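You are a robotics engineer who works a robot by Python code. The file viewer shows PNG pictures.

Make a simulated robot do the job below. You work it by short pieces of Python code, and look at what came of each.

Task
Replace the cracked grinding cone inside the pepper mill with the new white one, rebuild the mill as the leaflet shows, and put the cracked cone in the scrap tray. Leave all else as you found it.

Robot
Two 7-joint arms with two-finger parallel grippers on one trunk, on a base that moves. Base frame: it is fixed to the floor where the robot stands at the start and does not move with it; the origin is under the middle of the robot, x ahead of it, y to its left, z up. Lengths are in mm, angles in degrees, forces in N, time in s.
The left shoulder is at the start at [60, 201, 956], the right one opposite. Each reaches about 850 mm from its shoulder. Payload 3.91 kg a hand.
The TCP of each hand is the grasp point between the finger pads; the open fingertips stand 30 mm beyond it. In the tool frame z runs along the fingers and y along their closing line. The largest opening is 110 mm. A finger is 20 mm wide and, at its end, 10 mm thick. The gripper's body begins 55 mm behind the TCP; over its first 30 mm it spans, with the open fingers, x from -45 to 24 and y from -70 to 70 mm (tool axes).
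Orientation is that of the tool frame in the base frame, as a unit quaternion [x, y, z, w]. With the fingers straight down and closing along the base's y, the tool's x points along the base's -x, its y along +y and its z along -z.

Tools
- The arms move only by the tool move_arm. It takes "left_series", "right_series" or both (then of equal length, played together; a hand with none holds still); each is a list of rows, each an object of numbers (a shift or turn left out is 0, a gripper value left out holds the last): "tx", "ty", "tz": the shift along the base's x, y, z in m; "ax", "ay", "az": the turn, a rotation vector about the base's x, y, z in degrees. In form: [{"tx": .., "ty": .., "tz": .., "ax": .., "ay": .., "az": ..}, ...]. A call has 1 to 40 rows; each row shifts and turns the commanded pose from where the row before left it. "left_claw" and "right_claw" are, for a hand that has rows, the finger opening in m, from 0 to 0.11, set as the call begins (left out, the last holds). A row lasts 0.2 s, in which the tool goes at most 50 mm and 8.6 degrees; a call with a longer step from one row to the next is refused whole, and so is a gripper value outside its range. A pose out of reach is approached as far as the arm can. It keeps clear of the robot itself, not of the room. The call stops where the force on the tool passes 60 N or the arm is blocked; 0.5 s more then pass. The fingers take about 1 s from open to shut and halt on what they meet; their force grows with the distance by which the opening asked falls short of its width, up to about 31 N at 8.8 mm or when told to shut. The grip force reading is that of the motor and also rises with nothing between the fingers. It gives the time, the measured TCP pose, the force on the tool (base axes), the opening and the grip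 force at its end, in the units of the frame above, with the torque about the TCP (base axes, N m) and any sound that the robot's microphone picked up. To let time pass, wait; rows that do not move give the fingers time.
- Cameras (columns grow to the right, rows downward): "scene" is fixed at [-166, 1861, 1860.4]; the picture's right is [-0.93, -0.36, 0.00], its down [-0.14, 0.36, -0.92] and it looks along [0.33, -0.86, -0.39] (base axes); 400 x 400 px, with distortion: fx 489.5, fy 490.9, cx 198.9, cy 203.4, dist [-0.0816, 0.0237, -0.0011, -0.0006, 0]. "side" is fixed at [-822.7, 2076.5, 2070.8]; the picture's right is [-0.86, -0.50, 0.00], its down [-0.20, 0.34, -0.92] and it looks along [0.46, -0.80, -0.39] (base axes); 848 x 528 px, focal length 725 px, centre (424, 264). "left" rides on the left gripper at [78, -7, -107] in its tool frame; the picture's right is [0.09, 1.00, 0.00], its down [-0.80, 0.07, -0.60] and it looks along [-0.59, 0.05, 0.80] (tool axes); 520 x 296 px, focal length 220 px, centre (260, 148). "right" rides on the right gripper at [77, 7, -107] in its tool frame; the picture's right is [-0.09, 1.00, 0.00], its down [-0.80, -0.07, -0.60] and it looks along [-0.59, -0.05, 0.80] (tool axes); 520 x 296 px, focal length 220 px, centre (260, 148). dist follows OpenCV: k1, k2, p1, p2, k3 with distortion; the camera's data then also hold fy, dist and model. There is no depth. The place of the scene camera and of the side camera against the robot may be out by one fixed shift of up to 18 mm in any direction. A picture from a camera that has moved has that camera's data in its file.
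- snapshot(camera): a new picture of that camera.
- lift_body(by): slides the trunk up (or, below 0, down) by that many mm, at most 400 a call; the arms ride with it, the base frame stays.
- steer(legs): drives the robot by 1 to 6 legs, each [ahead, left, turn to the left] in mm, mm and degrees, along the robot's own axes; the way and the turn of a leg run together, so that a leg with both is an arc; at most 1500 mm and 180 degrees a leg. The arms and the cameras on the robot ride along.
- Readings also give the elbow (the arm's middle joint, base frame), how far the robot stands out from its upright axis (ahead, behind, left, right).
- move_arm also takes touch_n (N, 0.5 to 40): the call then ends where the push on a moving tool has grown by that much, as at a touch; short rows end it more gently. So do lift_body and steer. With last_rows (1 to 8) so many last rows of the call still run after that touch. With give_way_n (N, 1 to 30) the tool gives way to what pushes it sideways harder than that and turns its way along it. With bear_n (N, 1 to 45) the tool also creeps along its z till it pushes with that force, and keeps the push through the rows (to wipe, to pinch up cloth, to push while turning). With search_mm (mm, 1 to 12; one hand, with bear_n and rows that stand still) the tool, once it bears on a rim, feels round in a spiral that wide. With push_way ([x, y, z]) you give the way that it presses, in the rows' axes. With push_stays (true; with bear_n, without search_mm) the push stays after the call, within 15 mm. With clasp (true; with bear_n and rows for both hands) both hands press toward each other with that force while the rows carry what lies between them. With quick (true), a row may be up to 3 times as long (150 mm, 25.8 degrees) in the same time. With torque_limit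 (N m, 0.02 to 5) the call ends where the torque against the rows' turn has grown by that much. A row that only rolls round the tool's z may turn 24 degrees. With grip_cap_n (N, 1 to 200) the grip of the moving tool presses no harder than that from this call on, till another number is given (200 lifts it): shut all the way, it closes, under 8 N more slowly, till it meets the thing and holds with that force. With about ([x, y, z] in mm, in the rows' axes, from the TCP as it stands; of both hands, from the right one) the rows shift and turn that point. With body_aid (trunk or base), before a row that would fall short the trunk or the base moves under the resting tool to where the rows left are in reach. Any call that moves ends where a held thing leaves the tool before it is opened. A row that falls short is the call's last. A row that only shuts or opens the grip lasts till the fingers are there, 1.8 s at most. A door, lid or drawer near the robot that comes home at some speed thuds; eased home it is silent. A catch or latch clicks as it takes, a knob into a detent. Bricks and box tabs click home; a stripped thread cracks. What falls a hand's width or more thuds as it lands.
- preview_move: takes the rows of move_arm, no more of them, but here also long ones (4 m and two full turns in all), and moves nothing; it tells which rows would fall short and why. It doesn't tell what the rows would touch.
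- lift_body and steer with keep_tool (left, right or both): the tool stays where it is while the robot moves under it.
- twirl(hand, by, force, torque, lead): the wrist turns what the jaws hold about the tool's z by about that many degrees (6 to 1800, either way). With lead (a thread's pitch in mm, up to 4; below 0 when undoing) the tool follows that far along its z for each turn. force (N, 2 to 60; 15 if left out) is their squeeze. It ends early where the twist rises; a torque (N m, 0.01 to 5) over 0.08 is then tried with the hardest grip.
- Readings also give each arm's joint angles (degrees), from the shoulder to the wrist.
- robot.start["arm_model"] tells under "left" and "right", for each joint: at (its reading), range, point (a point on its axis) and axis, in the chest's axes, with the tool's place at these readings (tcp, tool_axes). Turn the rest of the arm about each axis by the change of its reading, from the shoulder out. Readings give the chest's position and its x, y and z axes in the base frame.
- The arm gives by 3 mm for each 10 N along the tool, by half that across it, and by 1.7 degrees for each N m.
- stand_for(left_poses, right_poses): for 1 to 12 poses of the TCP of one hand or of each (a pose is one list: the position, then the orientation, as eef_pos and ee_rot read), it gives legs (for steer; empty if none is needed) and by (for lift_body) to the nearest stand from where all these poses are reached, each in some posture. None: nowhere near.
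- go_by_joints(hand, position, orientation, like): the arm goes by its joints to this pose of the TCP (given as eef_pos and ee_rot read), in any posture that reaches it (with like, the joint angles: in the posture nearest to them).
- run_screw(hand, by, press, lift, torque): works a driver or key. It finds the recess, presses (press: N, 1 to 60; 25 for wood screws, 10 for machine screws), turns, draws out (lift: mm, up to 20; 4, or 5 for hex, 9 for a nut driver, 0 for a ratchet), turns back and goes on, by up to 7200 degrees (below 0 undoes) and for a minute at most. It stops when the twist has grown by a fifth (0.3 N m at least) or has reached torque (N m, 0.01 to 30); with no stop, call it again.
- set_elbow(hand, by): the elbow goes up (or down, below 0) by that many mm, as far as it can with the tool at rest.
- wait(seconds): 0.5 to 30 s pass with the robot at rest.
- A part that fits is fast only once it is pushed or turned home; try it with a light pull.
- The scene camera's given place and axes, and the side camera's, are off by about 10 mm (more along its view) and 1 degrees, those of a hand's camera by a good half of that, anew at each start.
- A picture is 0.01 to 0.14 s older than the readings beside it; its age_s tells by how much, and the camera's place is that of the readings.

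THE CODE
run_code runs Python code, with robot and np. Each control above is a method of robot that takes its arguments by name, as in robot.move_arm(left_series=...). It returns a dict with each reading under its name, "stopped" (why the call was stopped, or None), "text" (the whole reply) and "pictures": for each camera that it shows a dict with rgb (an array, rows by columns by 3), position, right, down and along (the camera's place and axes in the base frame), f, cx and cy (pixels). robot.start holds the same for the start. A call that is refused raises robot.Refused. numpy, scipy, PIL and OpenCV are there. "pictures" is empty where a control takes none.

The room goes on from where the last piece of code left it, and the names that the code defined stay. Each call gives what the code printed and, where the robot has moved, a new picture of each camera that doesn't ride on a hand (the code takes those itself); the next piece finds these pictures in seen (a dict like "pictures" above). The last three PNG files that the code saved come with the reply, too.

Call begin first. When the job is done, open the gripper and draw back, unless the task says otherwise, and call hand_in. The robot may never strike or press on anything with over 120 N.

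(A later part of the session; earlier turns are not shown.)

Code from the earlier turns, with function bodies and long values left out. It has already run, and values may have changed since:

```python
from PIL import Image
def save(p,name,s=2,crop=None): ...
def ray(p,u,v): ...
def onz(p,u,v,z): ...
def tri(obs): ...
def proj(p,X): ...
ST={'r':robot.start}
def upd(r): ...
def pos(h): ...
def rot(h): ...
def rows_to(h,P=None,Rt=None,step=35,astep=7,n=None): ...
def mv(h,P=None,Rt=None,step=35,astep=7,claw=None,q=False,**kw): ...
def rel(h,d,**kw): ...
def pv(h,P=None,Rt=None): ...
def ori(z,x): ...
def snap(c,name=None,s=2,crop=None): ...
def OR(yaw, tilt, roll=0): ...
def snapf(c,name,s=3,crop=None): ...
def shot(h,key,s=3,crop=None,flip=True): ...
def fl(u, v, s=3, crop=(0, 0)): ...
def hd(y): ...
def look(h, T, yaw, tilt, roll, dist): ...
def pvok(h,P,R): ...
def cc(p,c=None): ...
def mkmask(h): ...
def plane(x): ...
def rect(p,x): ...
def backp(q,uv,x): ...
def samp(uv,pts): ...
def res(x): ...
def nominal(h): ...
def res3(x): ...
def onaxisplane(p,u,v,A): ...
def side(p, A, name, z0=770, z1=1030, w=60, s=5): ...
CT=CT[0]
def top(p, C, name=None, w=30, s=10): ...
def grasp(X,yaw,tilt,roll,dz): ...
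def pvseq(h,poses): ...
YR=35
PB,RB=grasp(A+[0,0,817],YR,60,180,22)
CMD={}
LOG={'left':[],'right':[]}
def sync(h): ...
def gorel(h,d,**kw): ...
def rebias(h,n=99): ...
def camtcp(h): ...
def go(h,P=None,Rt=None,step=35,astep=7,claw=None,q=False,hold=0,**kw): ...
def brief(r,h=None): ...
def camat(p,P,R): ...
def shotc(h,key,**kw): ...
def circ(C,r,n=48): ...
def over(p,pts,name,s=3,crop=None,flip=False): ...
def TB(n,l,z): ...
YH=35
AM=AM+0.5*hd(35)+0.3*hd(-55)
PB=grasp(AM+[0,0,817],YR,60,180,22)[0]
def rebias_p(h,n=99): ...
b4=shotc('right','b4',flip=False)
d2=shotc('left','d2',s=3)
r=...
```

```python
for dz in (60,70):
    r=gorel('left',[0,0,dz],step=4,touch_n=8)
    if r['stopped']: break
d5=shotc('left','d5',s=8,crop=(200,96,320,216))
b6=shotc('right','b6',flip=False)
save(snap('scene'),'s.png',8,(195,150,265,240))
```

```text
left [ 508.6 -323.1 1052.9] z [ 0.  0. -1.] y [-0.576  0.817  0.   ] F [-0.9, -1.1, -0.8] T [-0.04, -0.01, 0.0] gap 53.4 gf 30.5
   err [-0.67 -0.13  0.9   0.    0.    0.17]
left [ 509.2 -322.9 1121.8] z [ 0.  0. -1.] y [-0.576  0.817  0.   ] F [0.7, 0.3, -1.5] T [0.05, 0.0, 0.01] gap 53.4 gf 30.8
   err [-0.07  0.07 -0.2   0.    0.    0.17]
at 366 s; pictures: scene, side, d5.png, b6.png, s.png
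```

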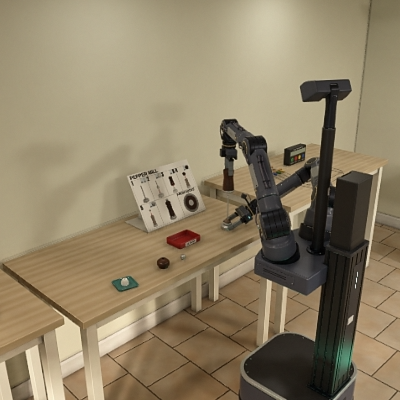

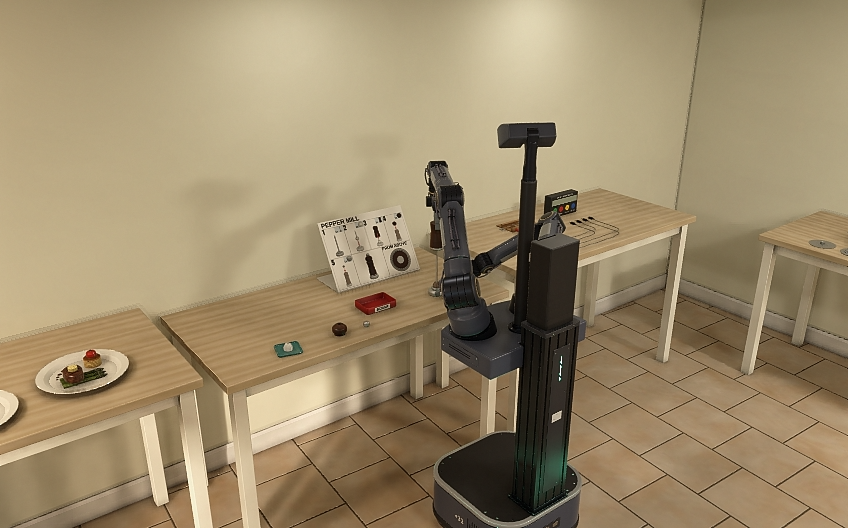

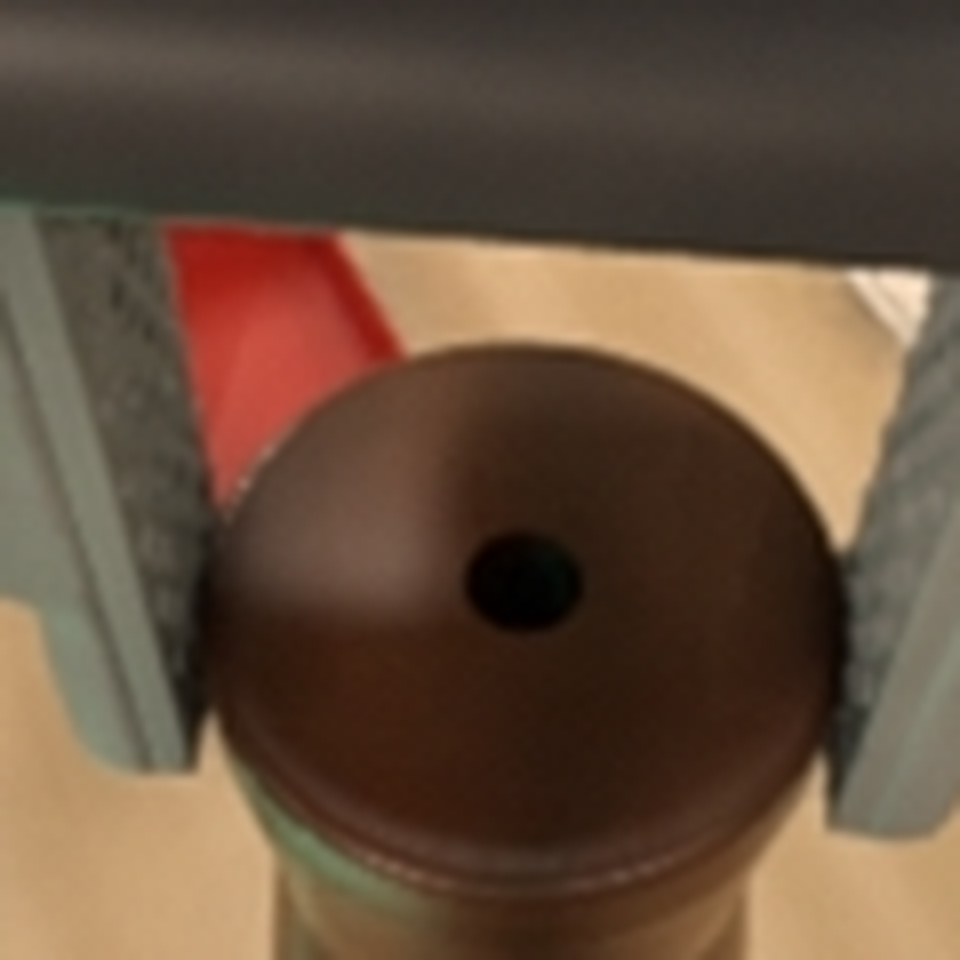

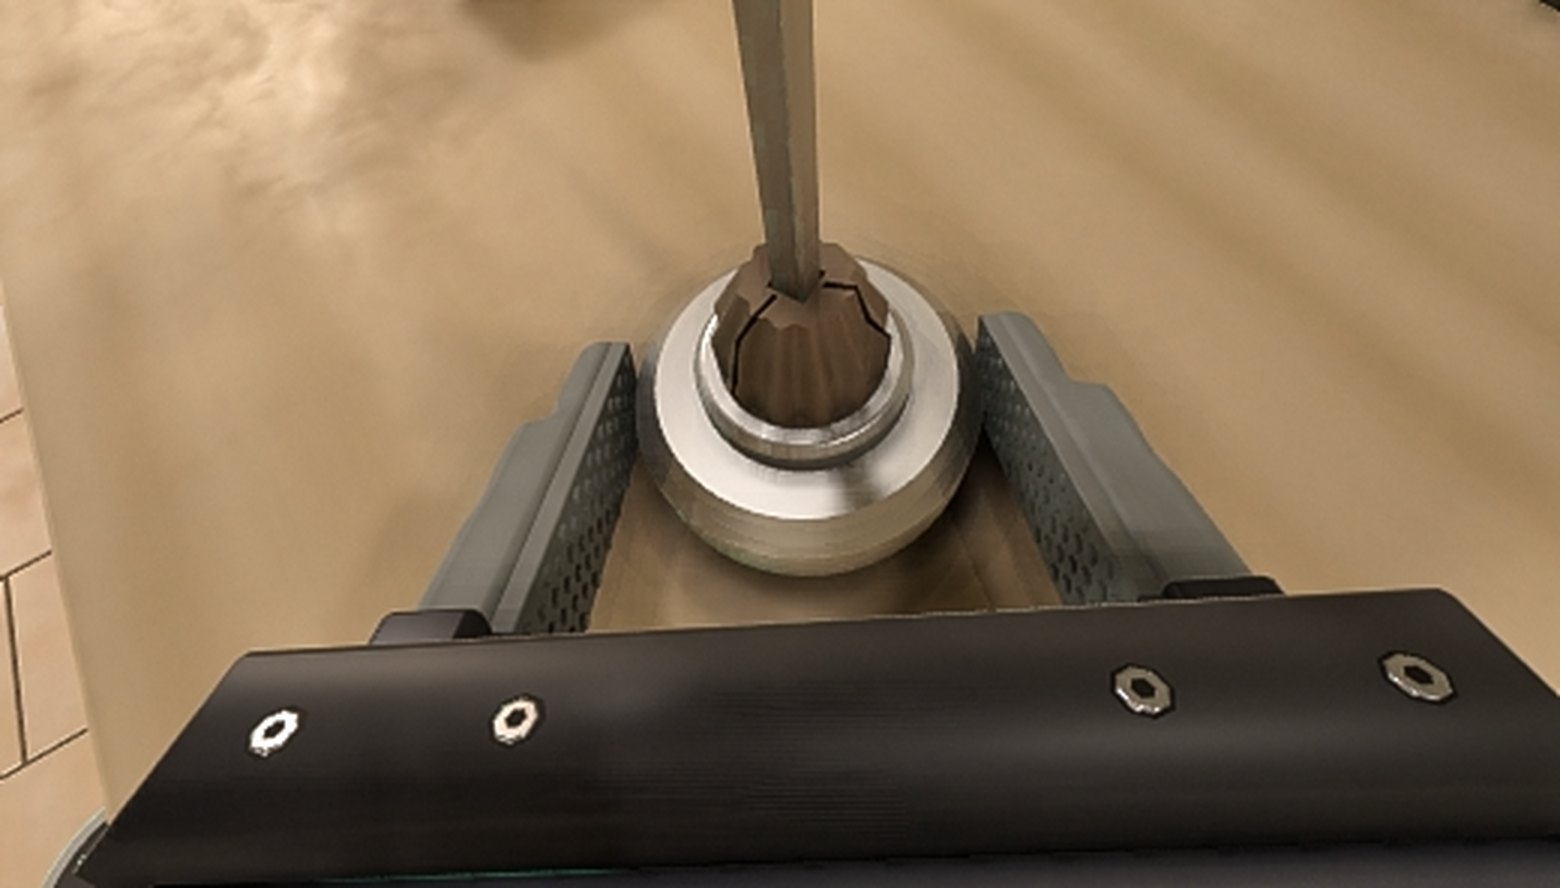

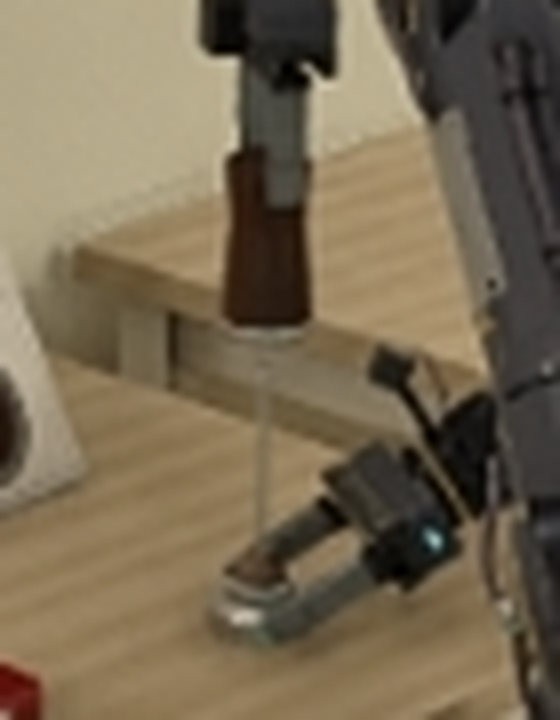

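```python
DP=TB(670,350,800.5+120)
pvseq('left',[(DP+[0,0,200],OR(YH,0)),(DP,OR(YH,0))])
gorel('left',[0,0,10],q=True)
go('left',TB(592,50,1132),step=25,q=True)
go('left',DP+[0,0,130],step=25,q=True)
go('left',DP+[0,0,12],step=20,q=True)
r=go('left',DP+[0,0,-8],step=1,touch_n=3)
r=upd(robot.wait(seconds=0.5));brief(r,'left')
DSET=[CMD['left'][0].copy(),CMD['left'][1]]
d6=shotc('left','d6',s=3)
```

```text
every row is in reach
left [753.4  72.3 920.8] z [-0.002 -0.001 -1.   ] y [-0.578  0.816  0.001] F [-0.7, -0.1, -0.2] T [0.02, 0.07, -0.03] gap 53.4 gf 30.9
  > stopped in row 15 (left hand): the force on the tool changed by as much as was asked; the commanded pose now lies on the row's line, as far along as the tool got
left [753.5  72.3 920.8] z [ 0.  0. -1.] y [-0.578  0.816  0.   ] F [-0.5, -0.3, -0.6] T [0.01, 0.04, 0.0] gap 53.4 gf 30.6
at 378 s; pictures: scene, side, d6.png
```

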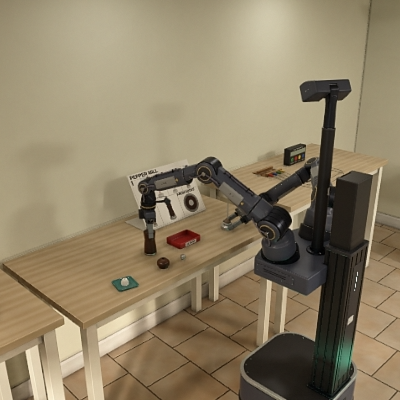

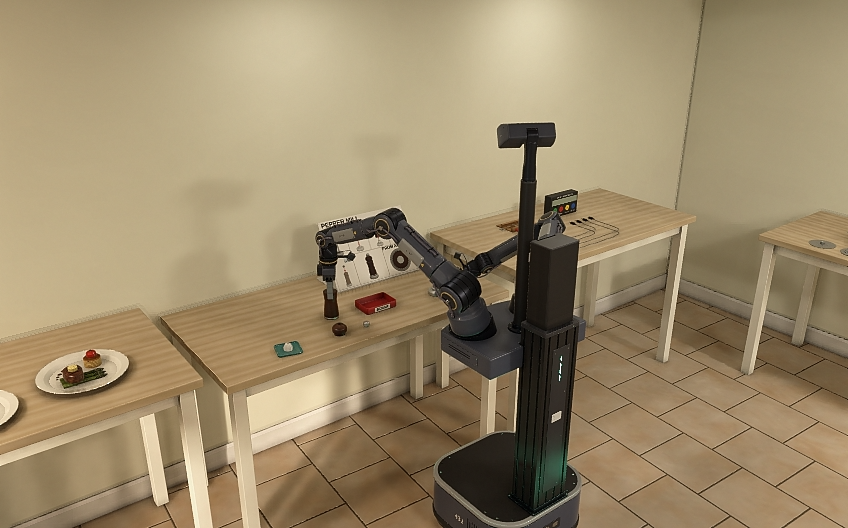

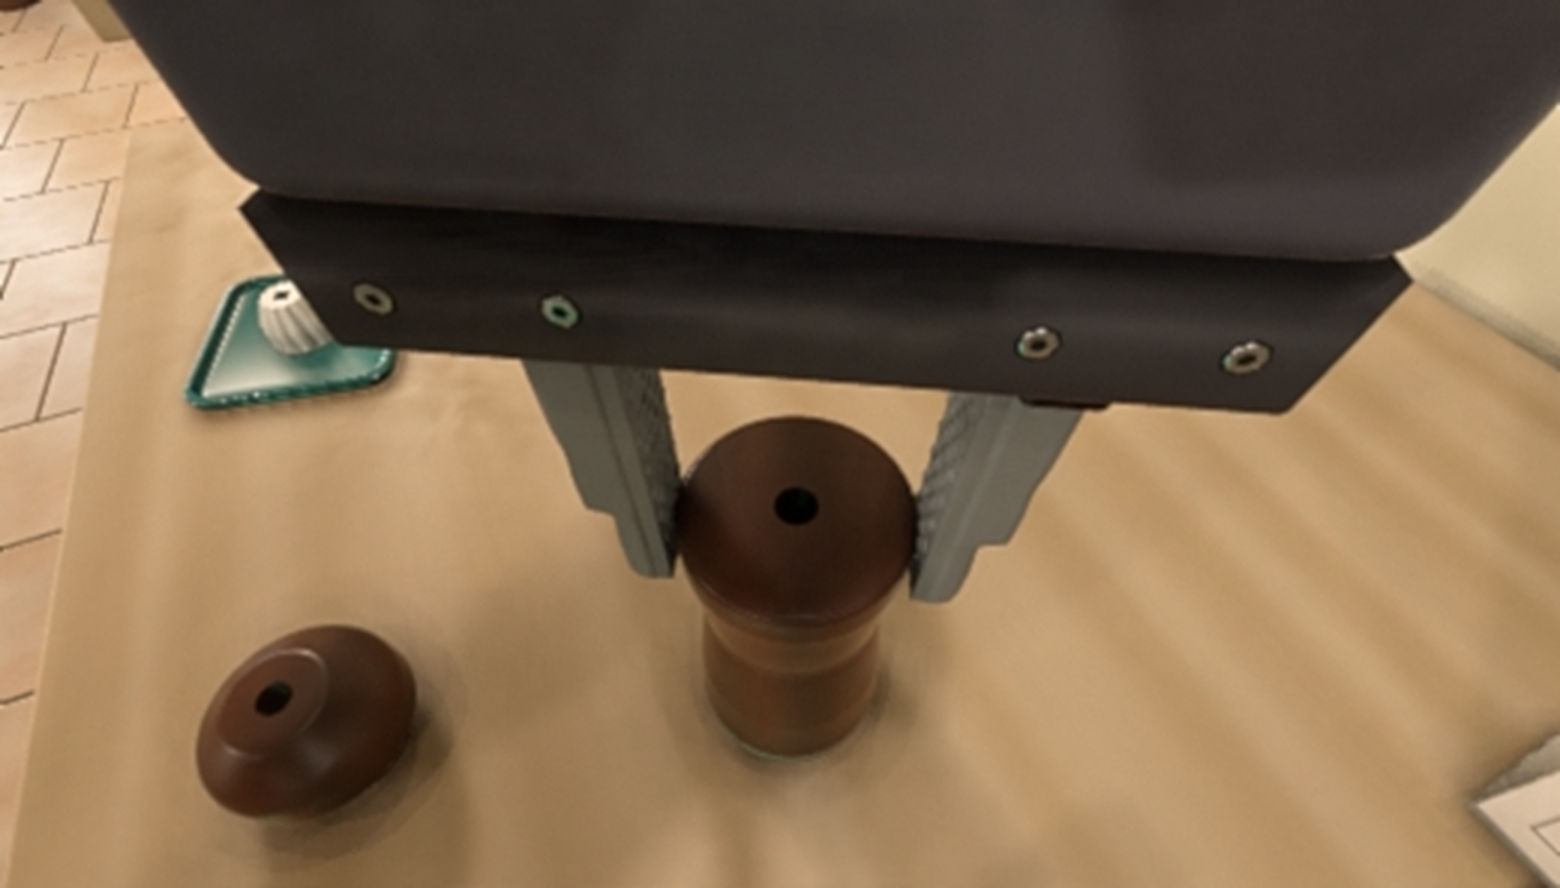

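```python
go('left',claw=85,hold=5,q=True)
d7=shotc('left','d7',s=8,crop=(200,96,320,216))
gorel('left',[0,0,50],step=10,q=True)
go('left',DP+[0,0,130],q=True,claw=110)
go('left',AM-hd(-70)*200+[0,0,1050],OR(-30,15),q=True)
go('left',AM-hd(-70)*130+[0,0,960],OR(-70,50),q=True)
go('left',AM-hd(-70)*90+[0,0,915],OR(-70,50),hold=2)
e1=shotc('left','e1',s=3)
side(e1,AM,'side.png',780,1000,45,5);
Image.fromarray(np.hstack([top(b6,AM+[0,0,z],None,25,10) for z in (852,855)])).save('t.png')
```

```text
left [ 476.1 -237.4  916.4] z [ 0.261 -0.718 -0.645] y [ 0.938  0.347 -0.006] F [0.0, -0.3, 0.2] T [-0.02, -0.02, 0.0] gap 110.3 gf 0.0
   err [-2.1   0.59  1.4   0.04  0.4   0.31]
at 388 s; pictures: scene, side, e1.png, side.png, t.png
```

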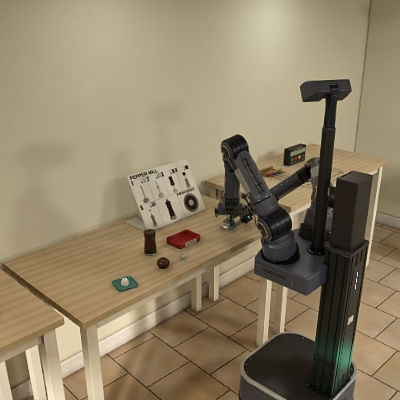

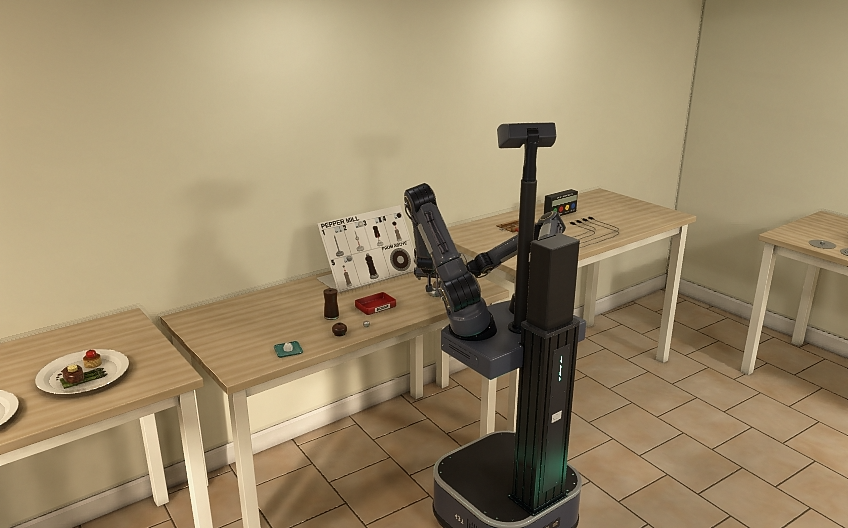

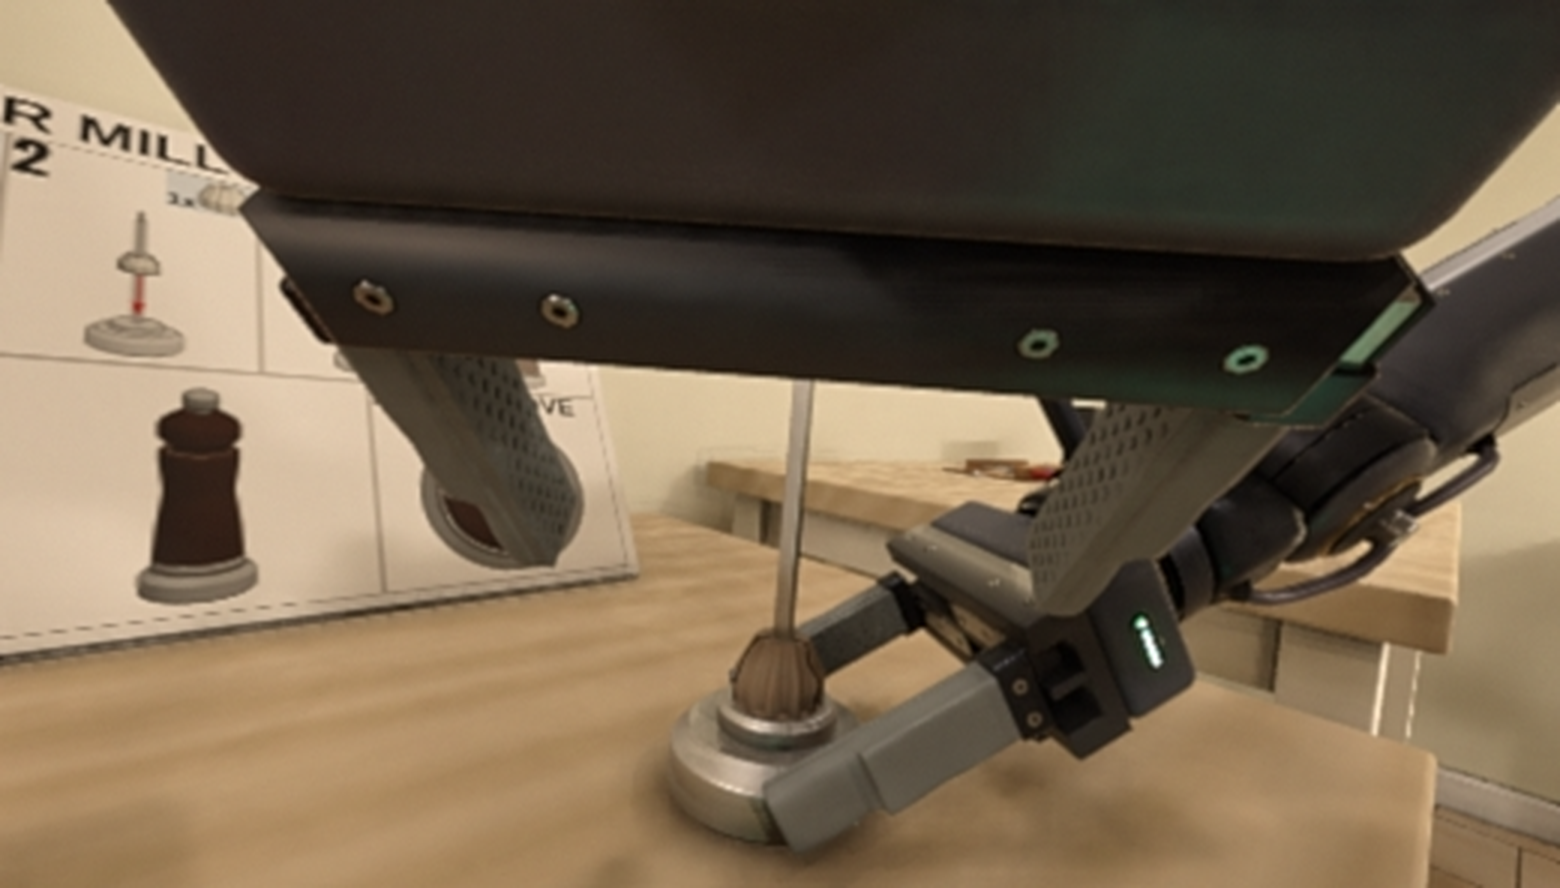

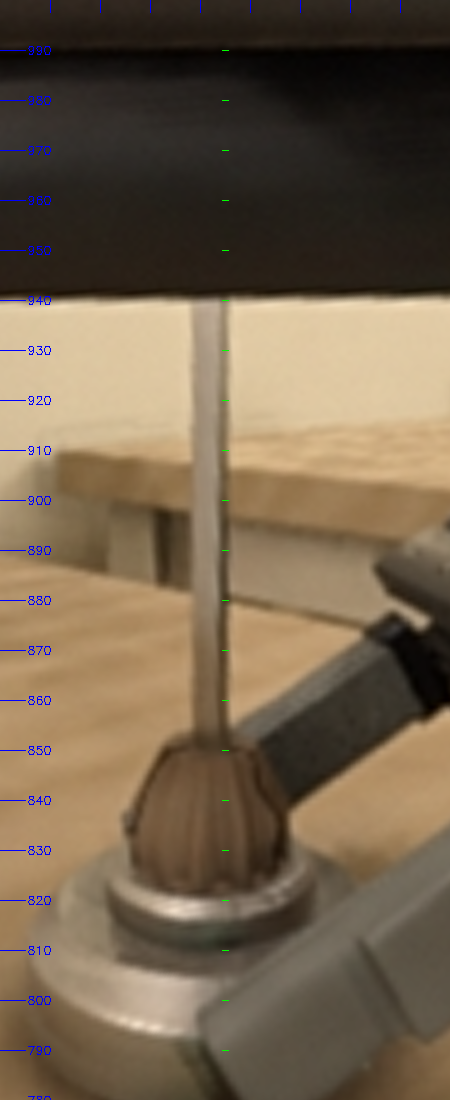

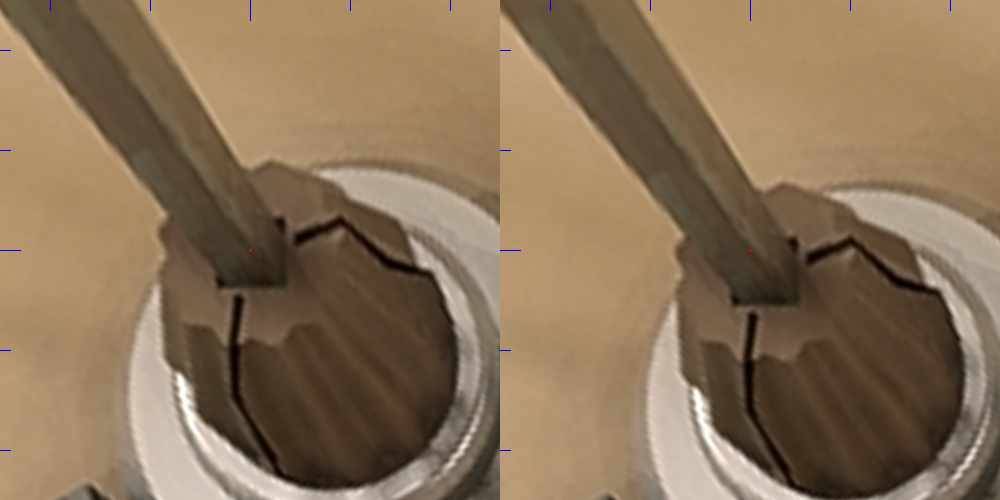

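```python
YC=-90
RC=OR(YC,60,180)
PC=AM-hd(YC)*17+[0,0,855.5]
Q=PC-hd(YC)*110
for sg in (1,-1):
    print(sg)
    pvseq('left',[(Q+[0,0,200],OR(YC,45,0)),(Q+[0,0,200],OR(YC,50,sg*60)),(Q+[0,0,200],OR(YC,60,sg*120)),(Q+[0,0,200],RC),(Q+[0,0,30],RC),(PC,RC),(PC+[0,0,180],RC),
      ([650,-60,1000],OR(-60,60,180)),([690,350,1000],OR(-39.5,60,180)),(CT-hd(-39.5)*17+[0,0,2],OR(-39.5,60,180))])
print(ST['r']['left_joint angles'])
```

```text
1
every row is in reach
-1
every row is in reach
[-21.0, 39.9, -7.2, 122.8, -35.5, -22.9, 1.4]
at 388 s; pictures: scene, side
```

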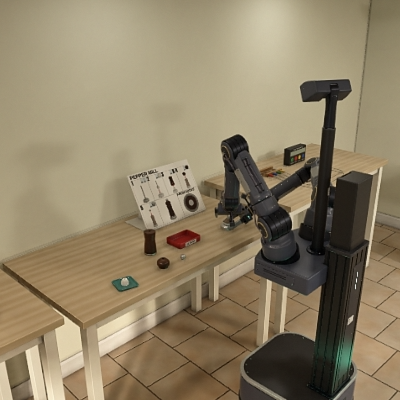

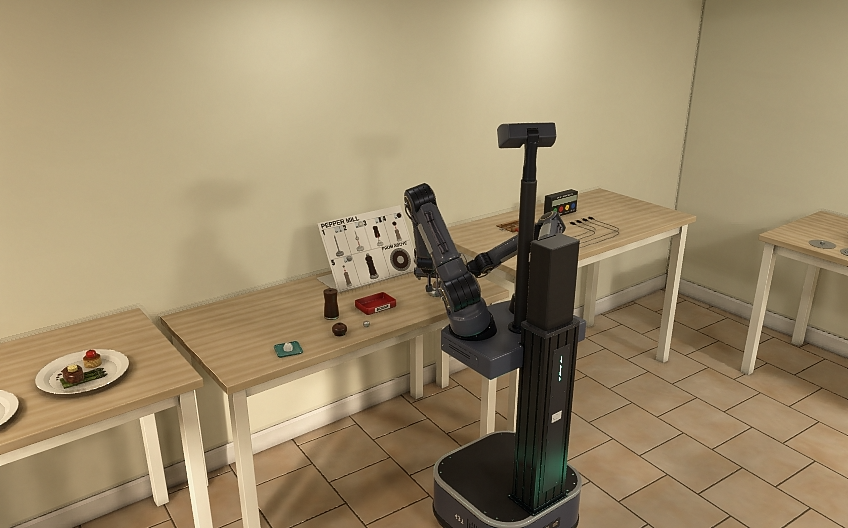

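```python
go('left',Q+[0,20,200],OR(YC,45,0),q=True,claw=52)
go('left',Q+[0,20,200],OR(YC,50,-60),q=True)
go('left',Q+[0,10,190],OR(YC,60,-120),q=True)
go('left',Q+[0,0,160],RC,q=True)
LOG['left']=LOG['left'][-1:]
for z,y in [(120,-5),(90,5),(60,-5),(40,5),(30,0)]: go('left',Q+[0,0,z],OR(YC+y,60,180),q=True)
print(np.round(LOG['left'],2)); rebias('left')
print(ST['r']['left_joint angles'],ST['r']['left_elbow'])
go('left',PC-hd(YC)*50+[0,0,15],RC,hold=2)
e2=shotc('left','e2',flip=False)
over(e2,np.vstack([circ(AM+[0,0,830],16,24),circ(AM+[0,0,853],9.5,18),circ(AM+[0,0,816],36)]),'e2.png',3)
```

```text
[[-0.78  0.46  1.7  -0.16  0.23  0.24]
 [-0.98  2.36  0.6  -0.23  0.38  0.29]
 [-0.58  1.76  1.    0.    0.06  0.3 ]
 [-0.78  0.66  0.4   0.01  0.18  0.12]
 [ 0.22  1.26 -0.8   0.17  0.39  0.21]
 [-0.18  0.66 -0.4   0.09  0.4   0.05]]
bias [-0.51  1.19  0.42 -0.02  0.28  0.2 ] sd [0.41 0.68 0.83 0.14 0.13 0.09] 6
[41.9, 59.2, 46.9, 113.1, 13.8, 7.5, 77.9] [468.8, 244.9, 1150.9]
left [ 510.4 -254.6  870.8] z [ 0.001 -0.867 -0.499] y [-1.     0.001 -0.004] F [-0.1, 0.4, -0.6] T [0.0, 0.02, -0.01] gap 52.0 gf 0.0
   err [ 1.42  0.96  0.3  -0.09 -0.22 -0.06]
at 401 s; pictures: scene, side, e2.png
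```

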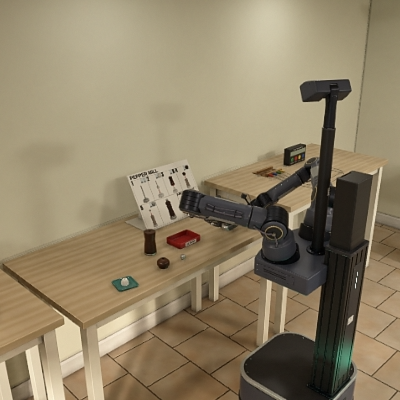

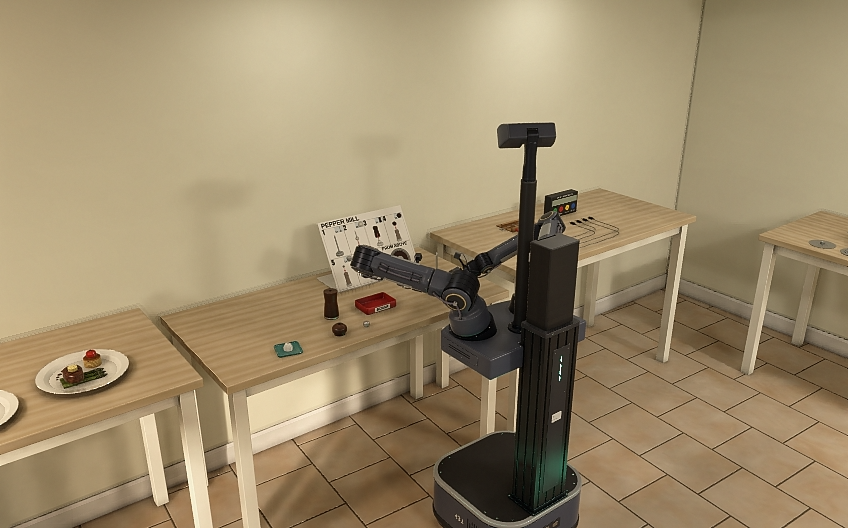

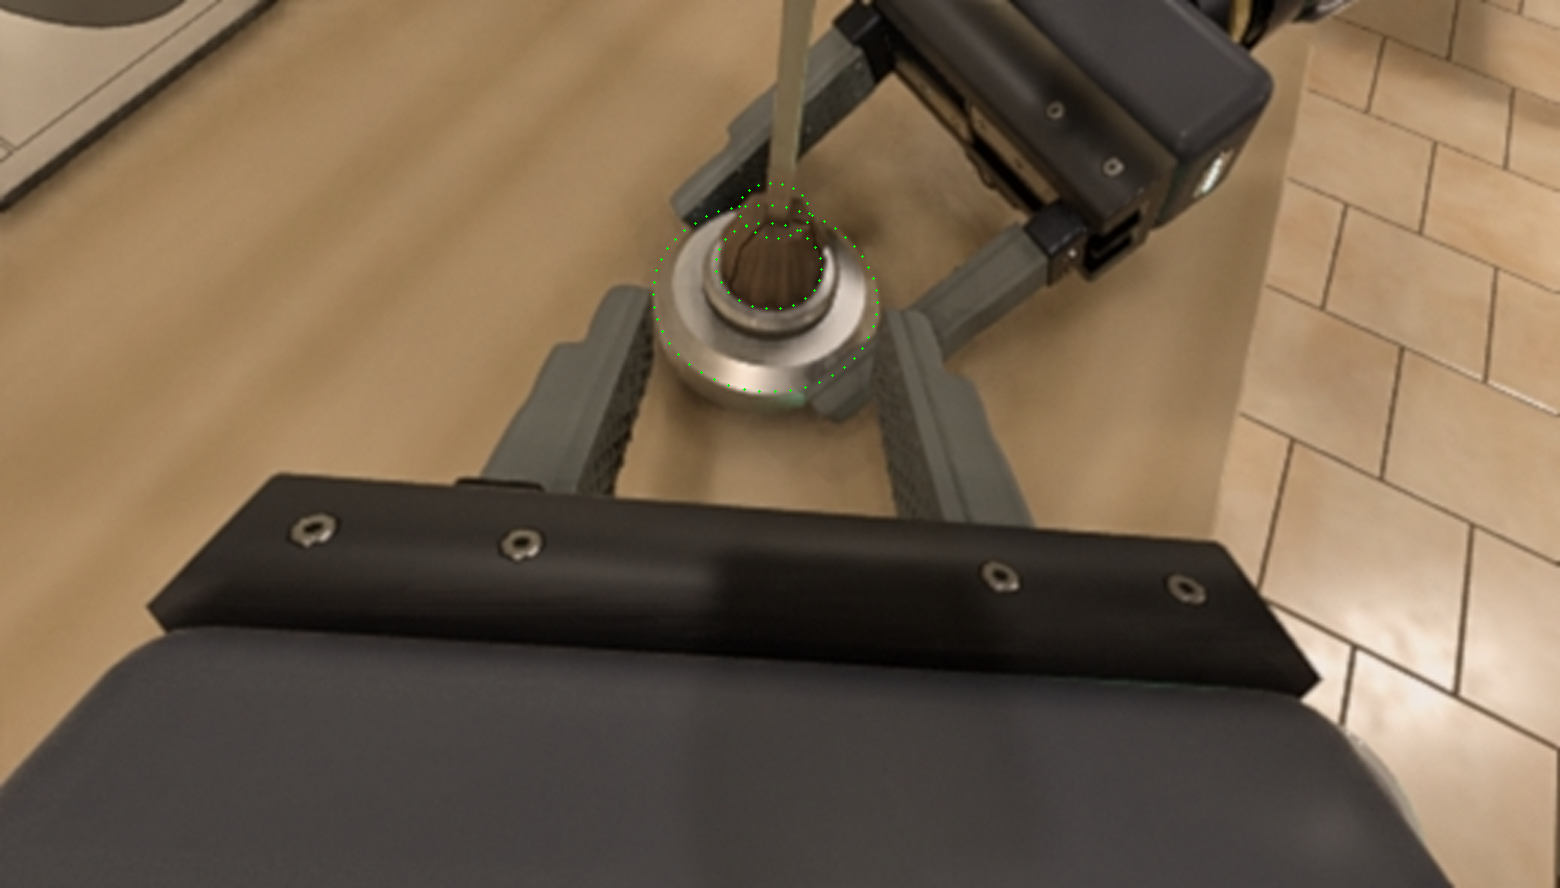

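```python
r=go('left',PC+[0,0,8],step=5,touch_n=4)
r=go('left',PC,step=2,touch_n=3,hold=2)
e3=shotc('left','e3',flip=False)
over(e3,np.vstack([circ(AM+[0,0,830],16,24),circ(AM+[0,0,853],9.5,18),circ(AM+[0,0,816],36)]),'e3.png',8,(195,60,315,180))
b7=shotc('right','b7',flip=False,s=6,crop=(170,40,370,200))
```

```text
left [ 508.6 -304.8  863.9] z [ 0.001 -0.867 -0.499] y [-1.     0.001 -0.004] F [-0.3, -0.1, 0.5] T [0.0, 0.04, 0.01] gap 52.0 gf 0.1
   err [-0.38  0.76  0.4  -0.09 -0.22 -0.06]
left [ 511.4 -306.4  857.2] z [-0.002 -0.866 -0.5  ] y [-1.     0.004 -0.004] F [0.4, -0.3, -0.2] T [-0.04, 0.01, 0.03] gap 52.0 gf 0.0
   err [ 2.42 -0.84  1.7  -0.02 -0.23 -0.24]
at 405 s; pictures: scene, side, e3.png, b7.png
```

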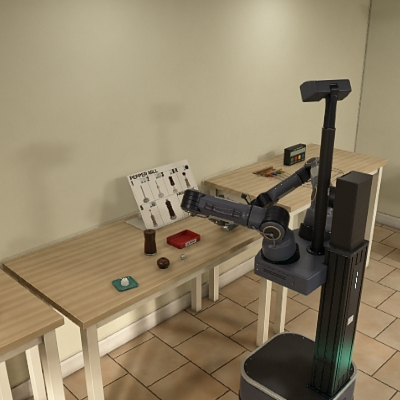

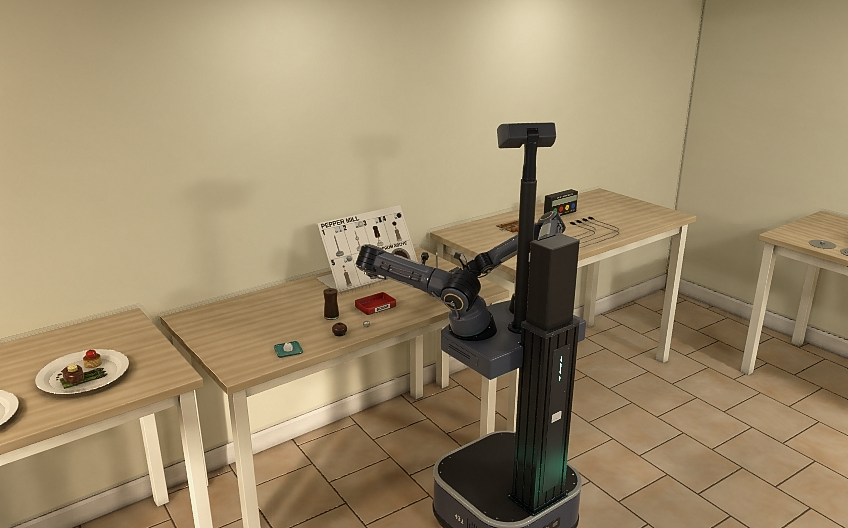

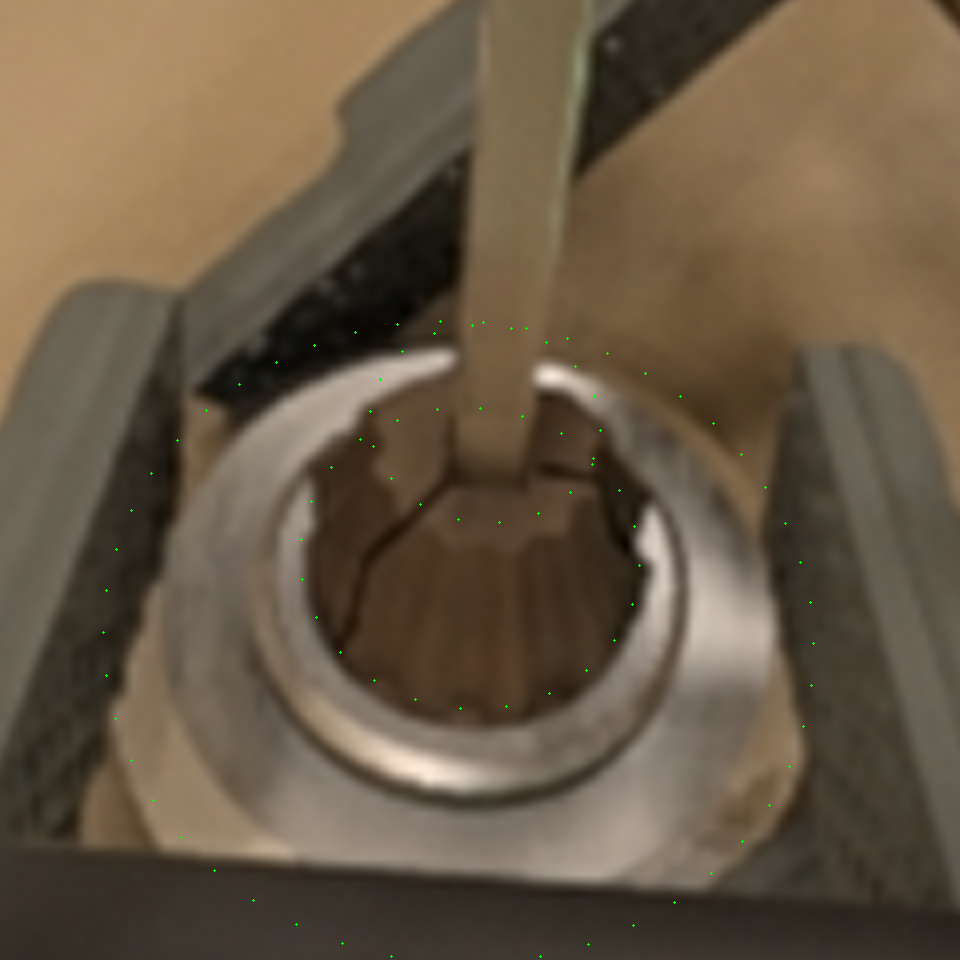

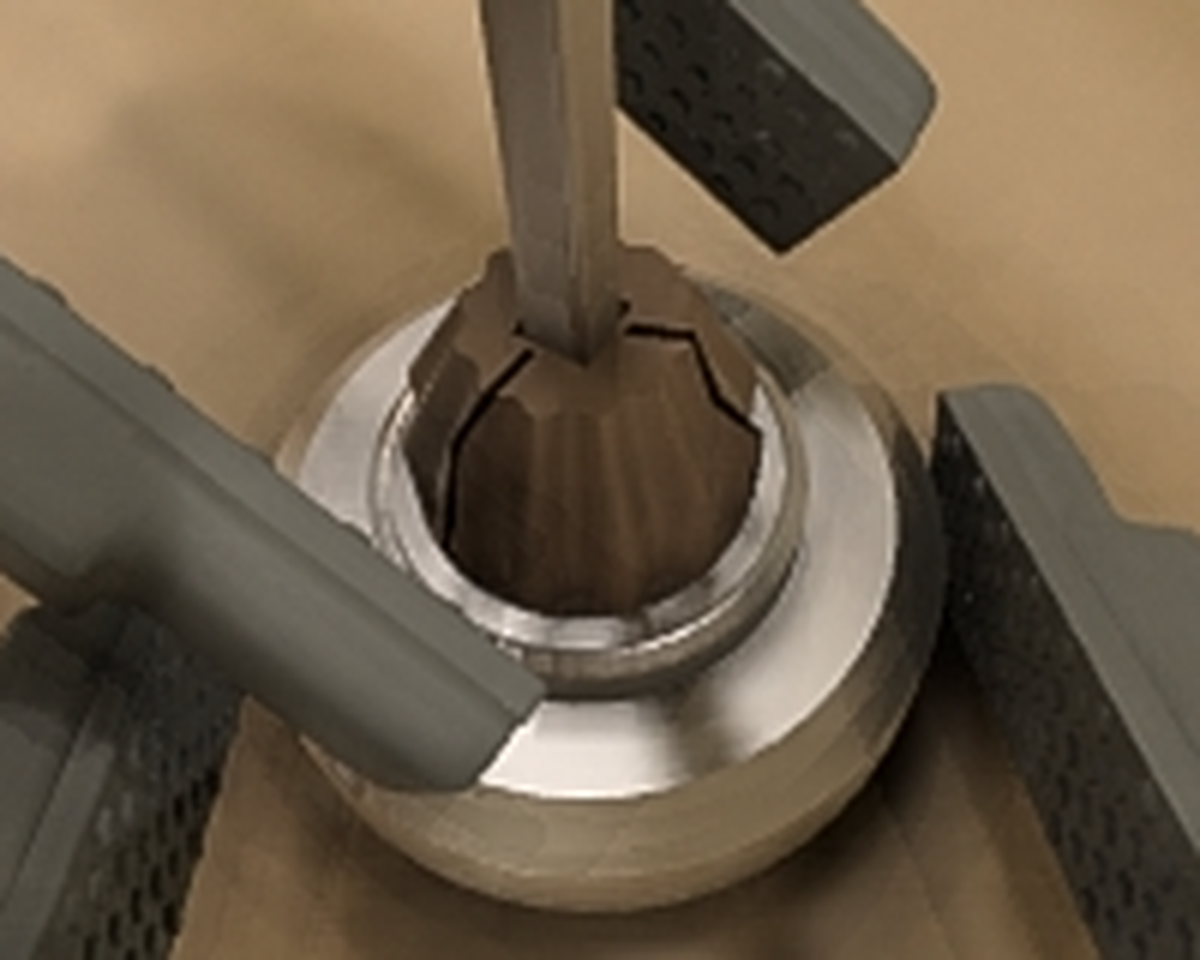

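```python
gorel('left',[-0.6,1.0,-0.5],touch_n=3,q=True)
go('left',claw=0,hold=8,grip_cap_n=18)
CG=[CMD['left'][0].copy(),CMD['left'][1]]
e4=shotc('left','e4',flip=False,s=8,crop=(195,60,315,180))
for dz in (4,10,26):
    r=gorel('left',[0,0,dz],step=2,touch_n=6,hold=3)
    if r['stopped']: break
e5=shotc('left','e5',flip=False,s=8,crop=(195,60,315,180))
b8=shotc('right','b8',flip=False,s=6,crop=(170,0,370,200))
```

```text
left [ 509.5 -303.8  855.2] z [-0.002 -0.865 -0.501] y [-1.     0.004 -0.002] F [1.3, 0.0, 0.5] T [0.02, -0.02, 0.01] gap 30.2 gf 17.0
   err [ 1.12  0.76  0.2   0.09 -0.12 -0.21]
left [ 508.1 -303.9  860. ] z [-0.001 -0.865 -0.502] y [-1.     0.002 -0.001] F [0.3, 0.6, -1.0] T [0.01, -0.03, 0.01] gap 30.2 gf 16.9
   err [-0.28  0.66  1.    0.13 -0.08 -0.14]
left [ 509.6 -304.1  870.9] z [-0.001 -0.865 -0.501] y [-1.     0.001 -0.001] F [-0.2, 0.0, -0.8] T [0.04, -0.04, -0.01] gap 30.2 gf 17.1
   err [ 1.22  0.46  1.9   0.09 -0.04 -0.07]
left [ 508.9 -304.   896.9] z [ 0.001 -0.866 -0.5  ] y [-1.     0.001 -0.002] F [1.9, 0.2, 0.1] T [0.0, -0.06, 0.0] gap 30.2 gf 17.1
   err [ 0.52  0.56  1.9   0.02 -0.11 -0.03]
at 415 s; pictures: scene, side, e4.png, e5.png, b8.png
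```

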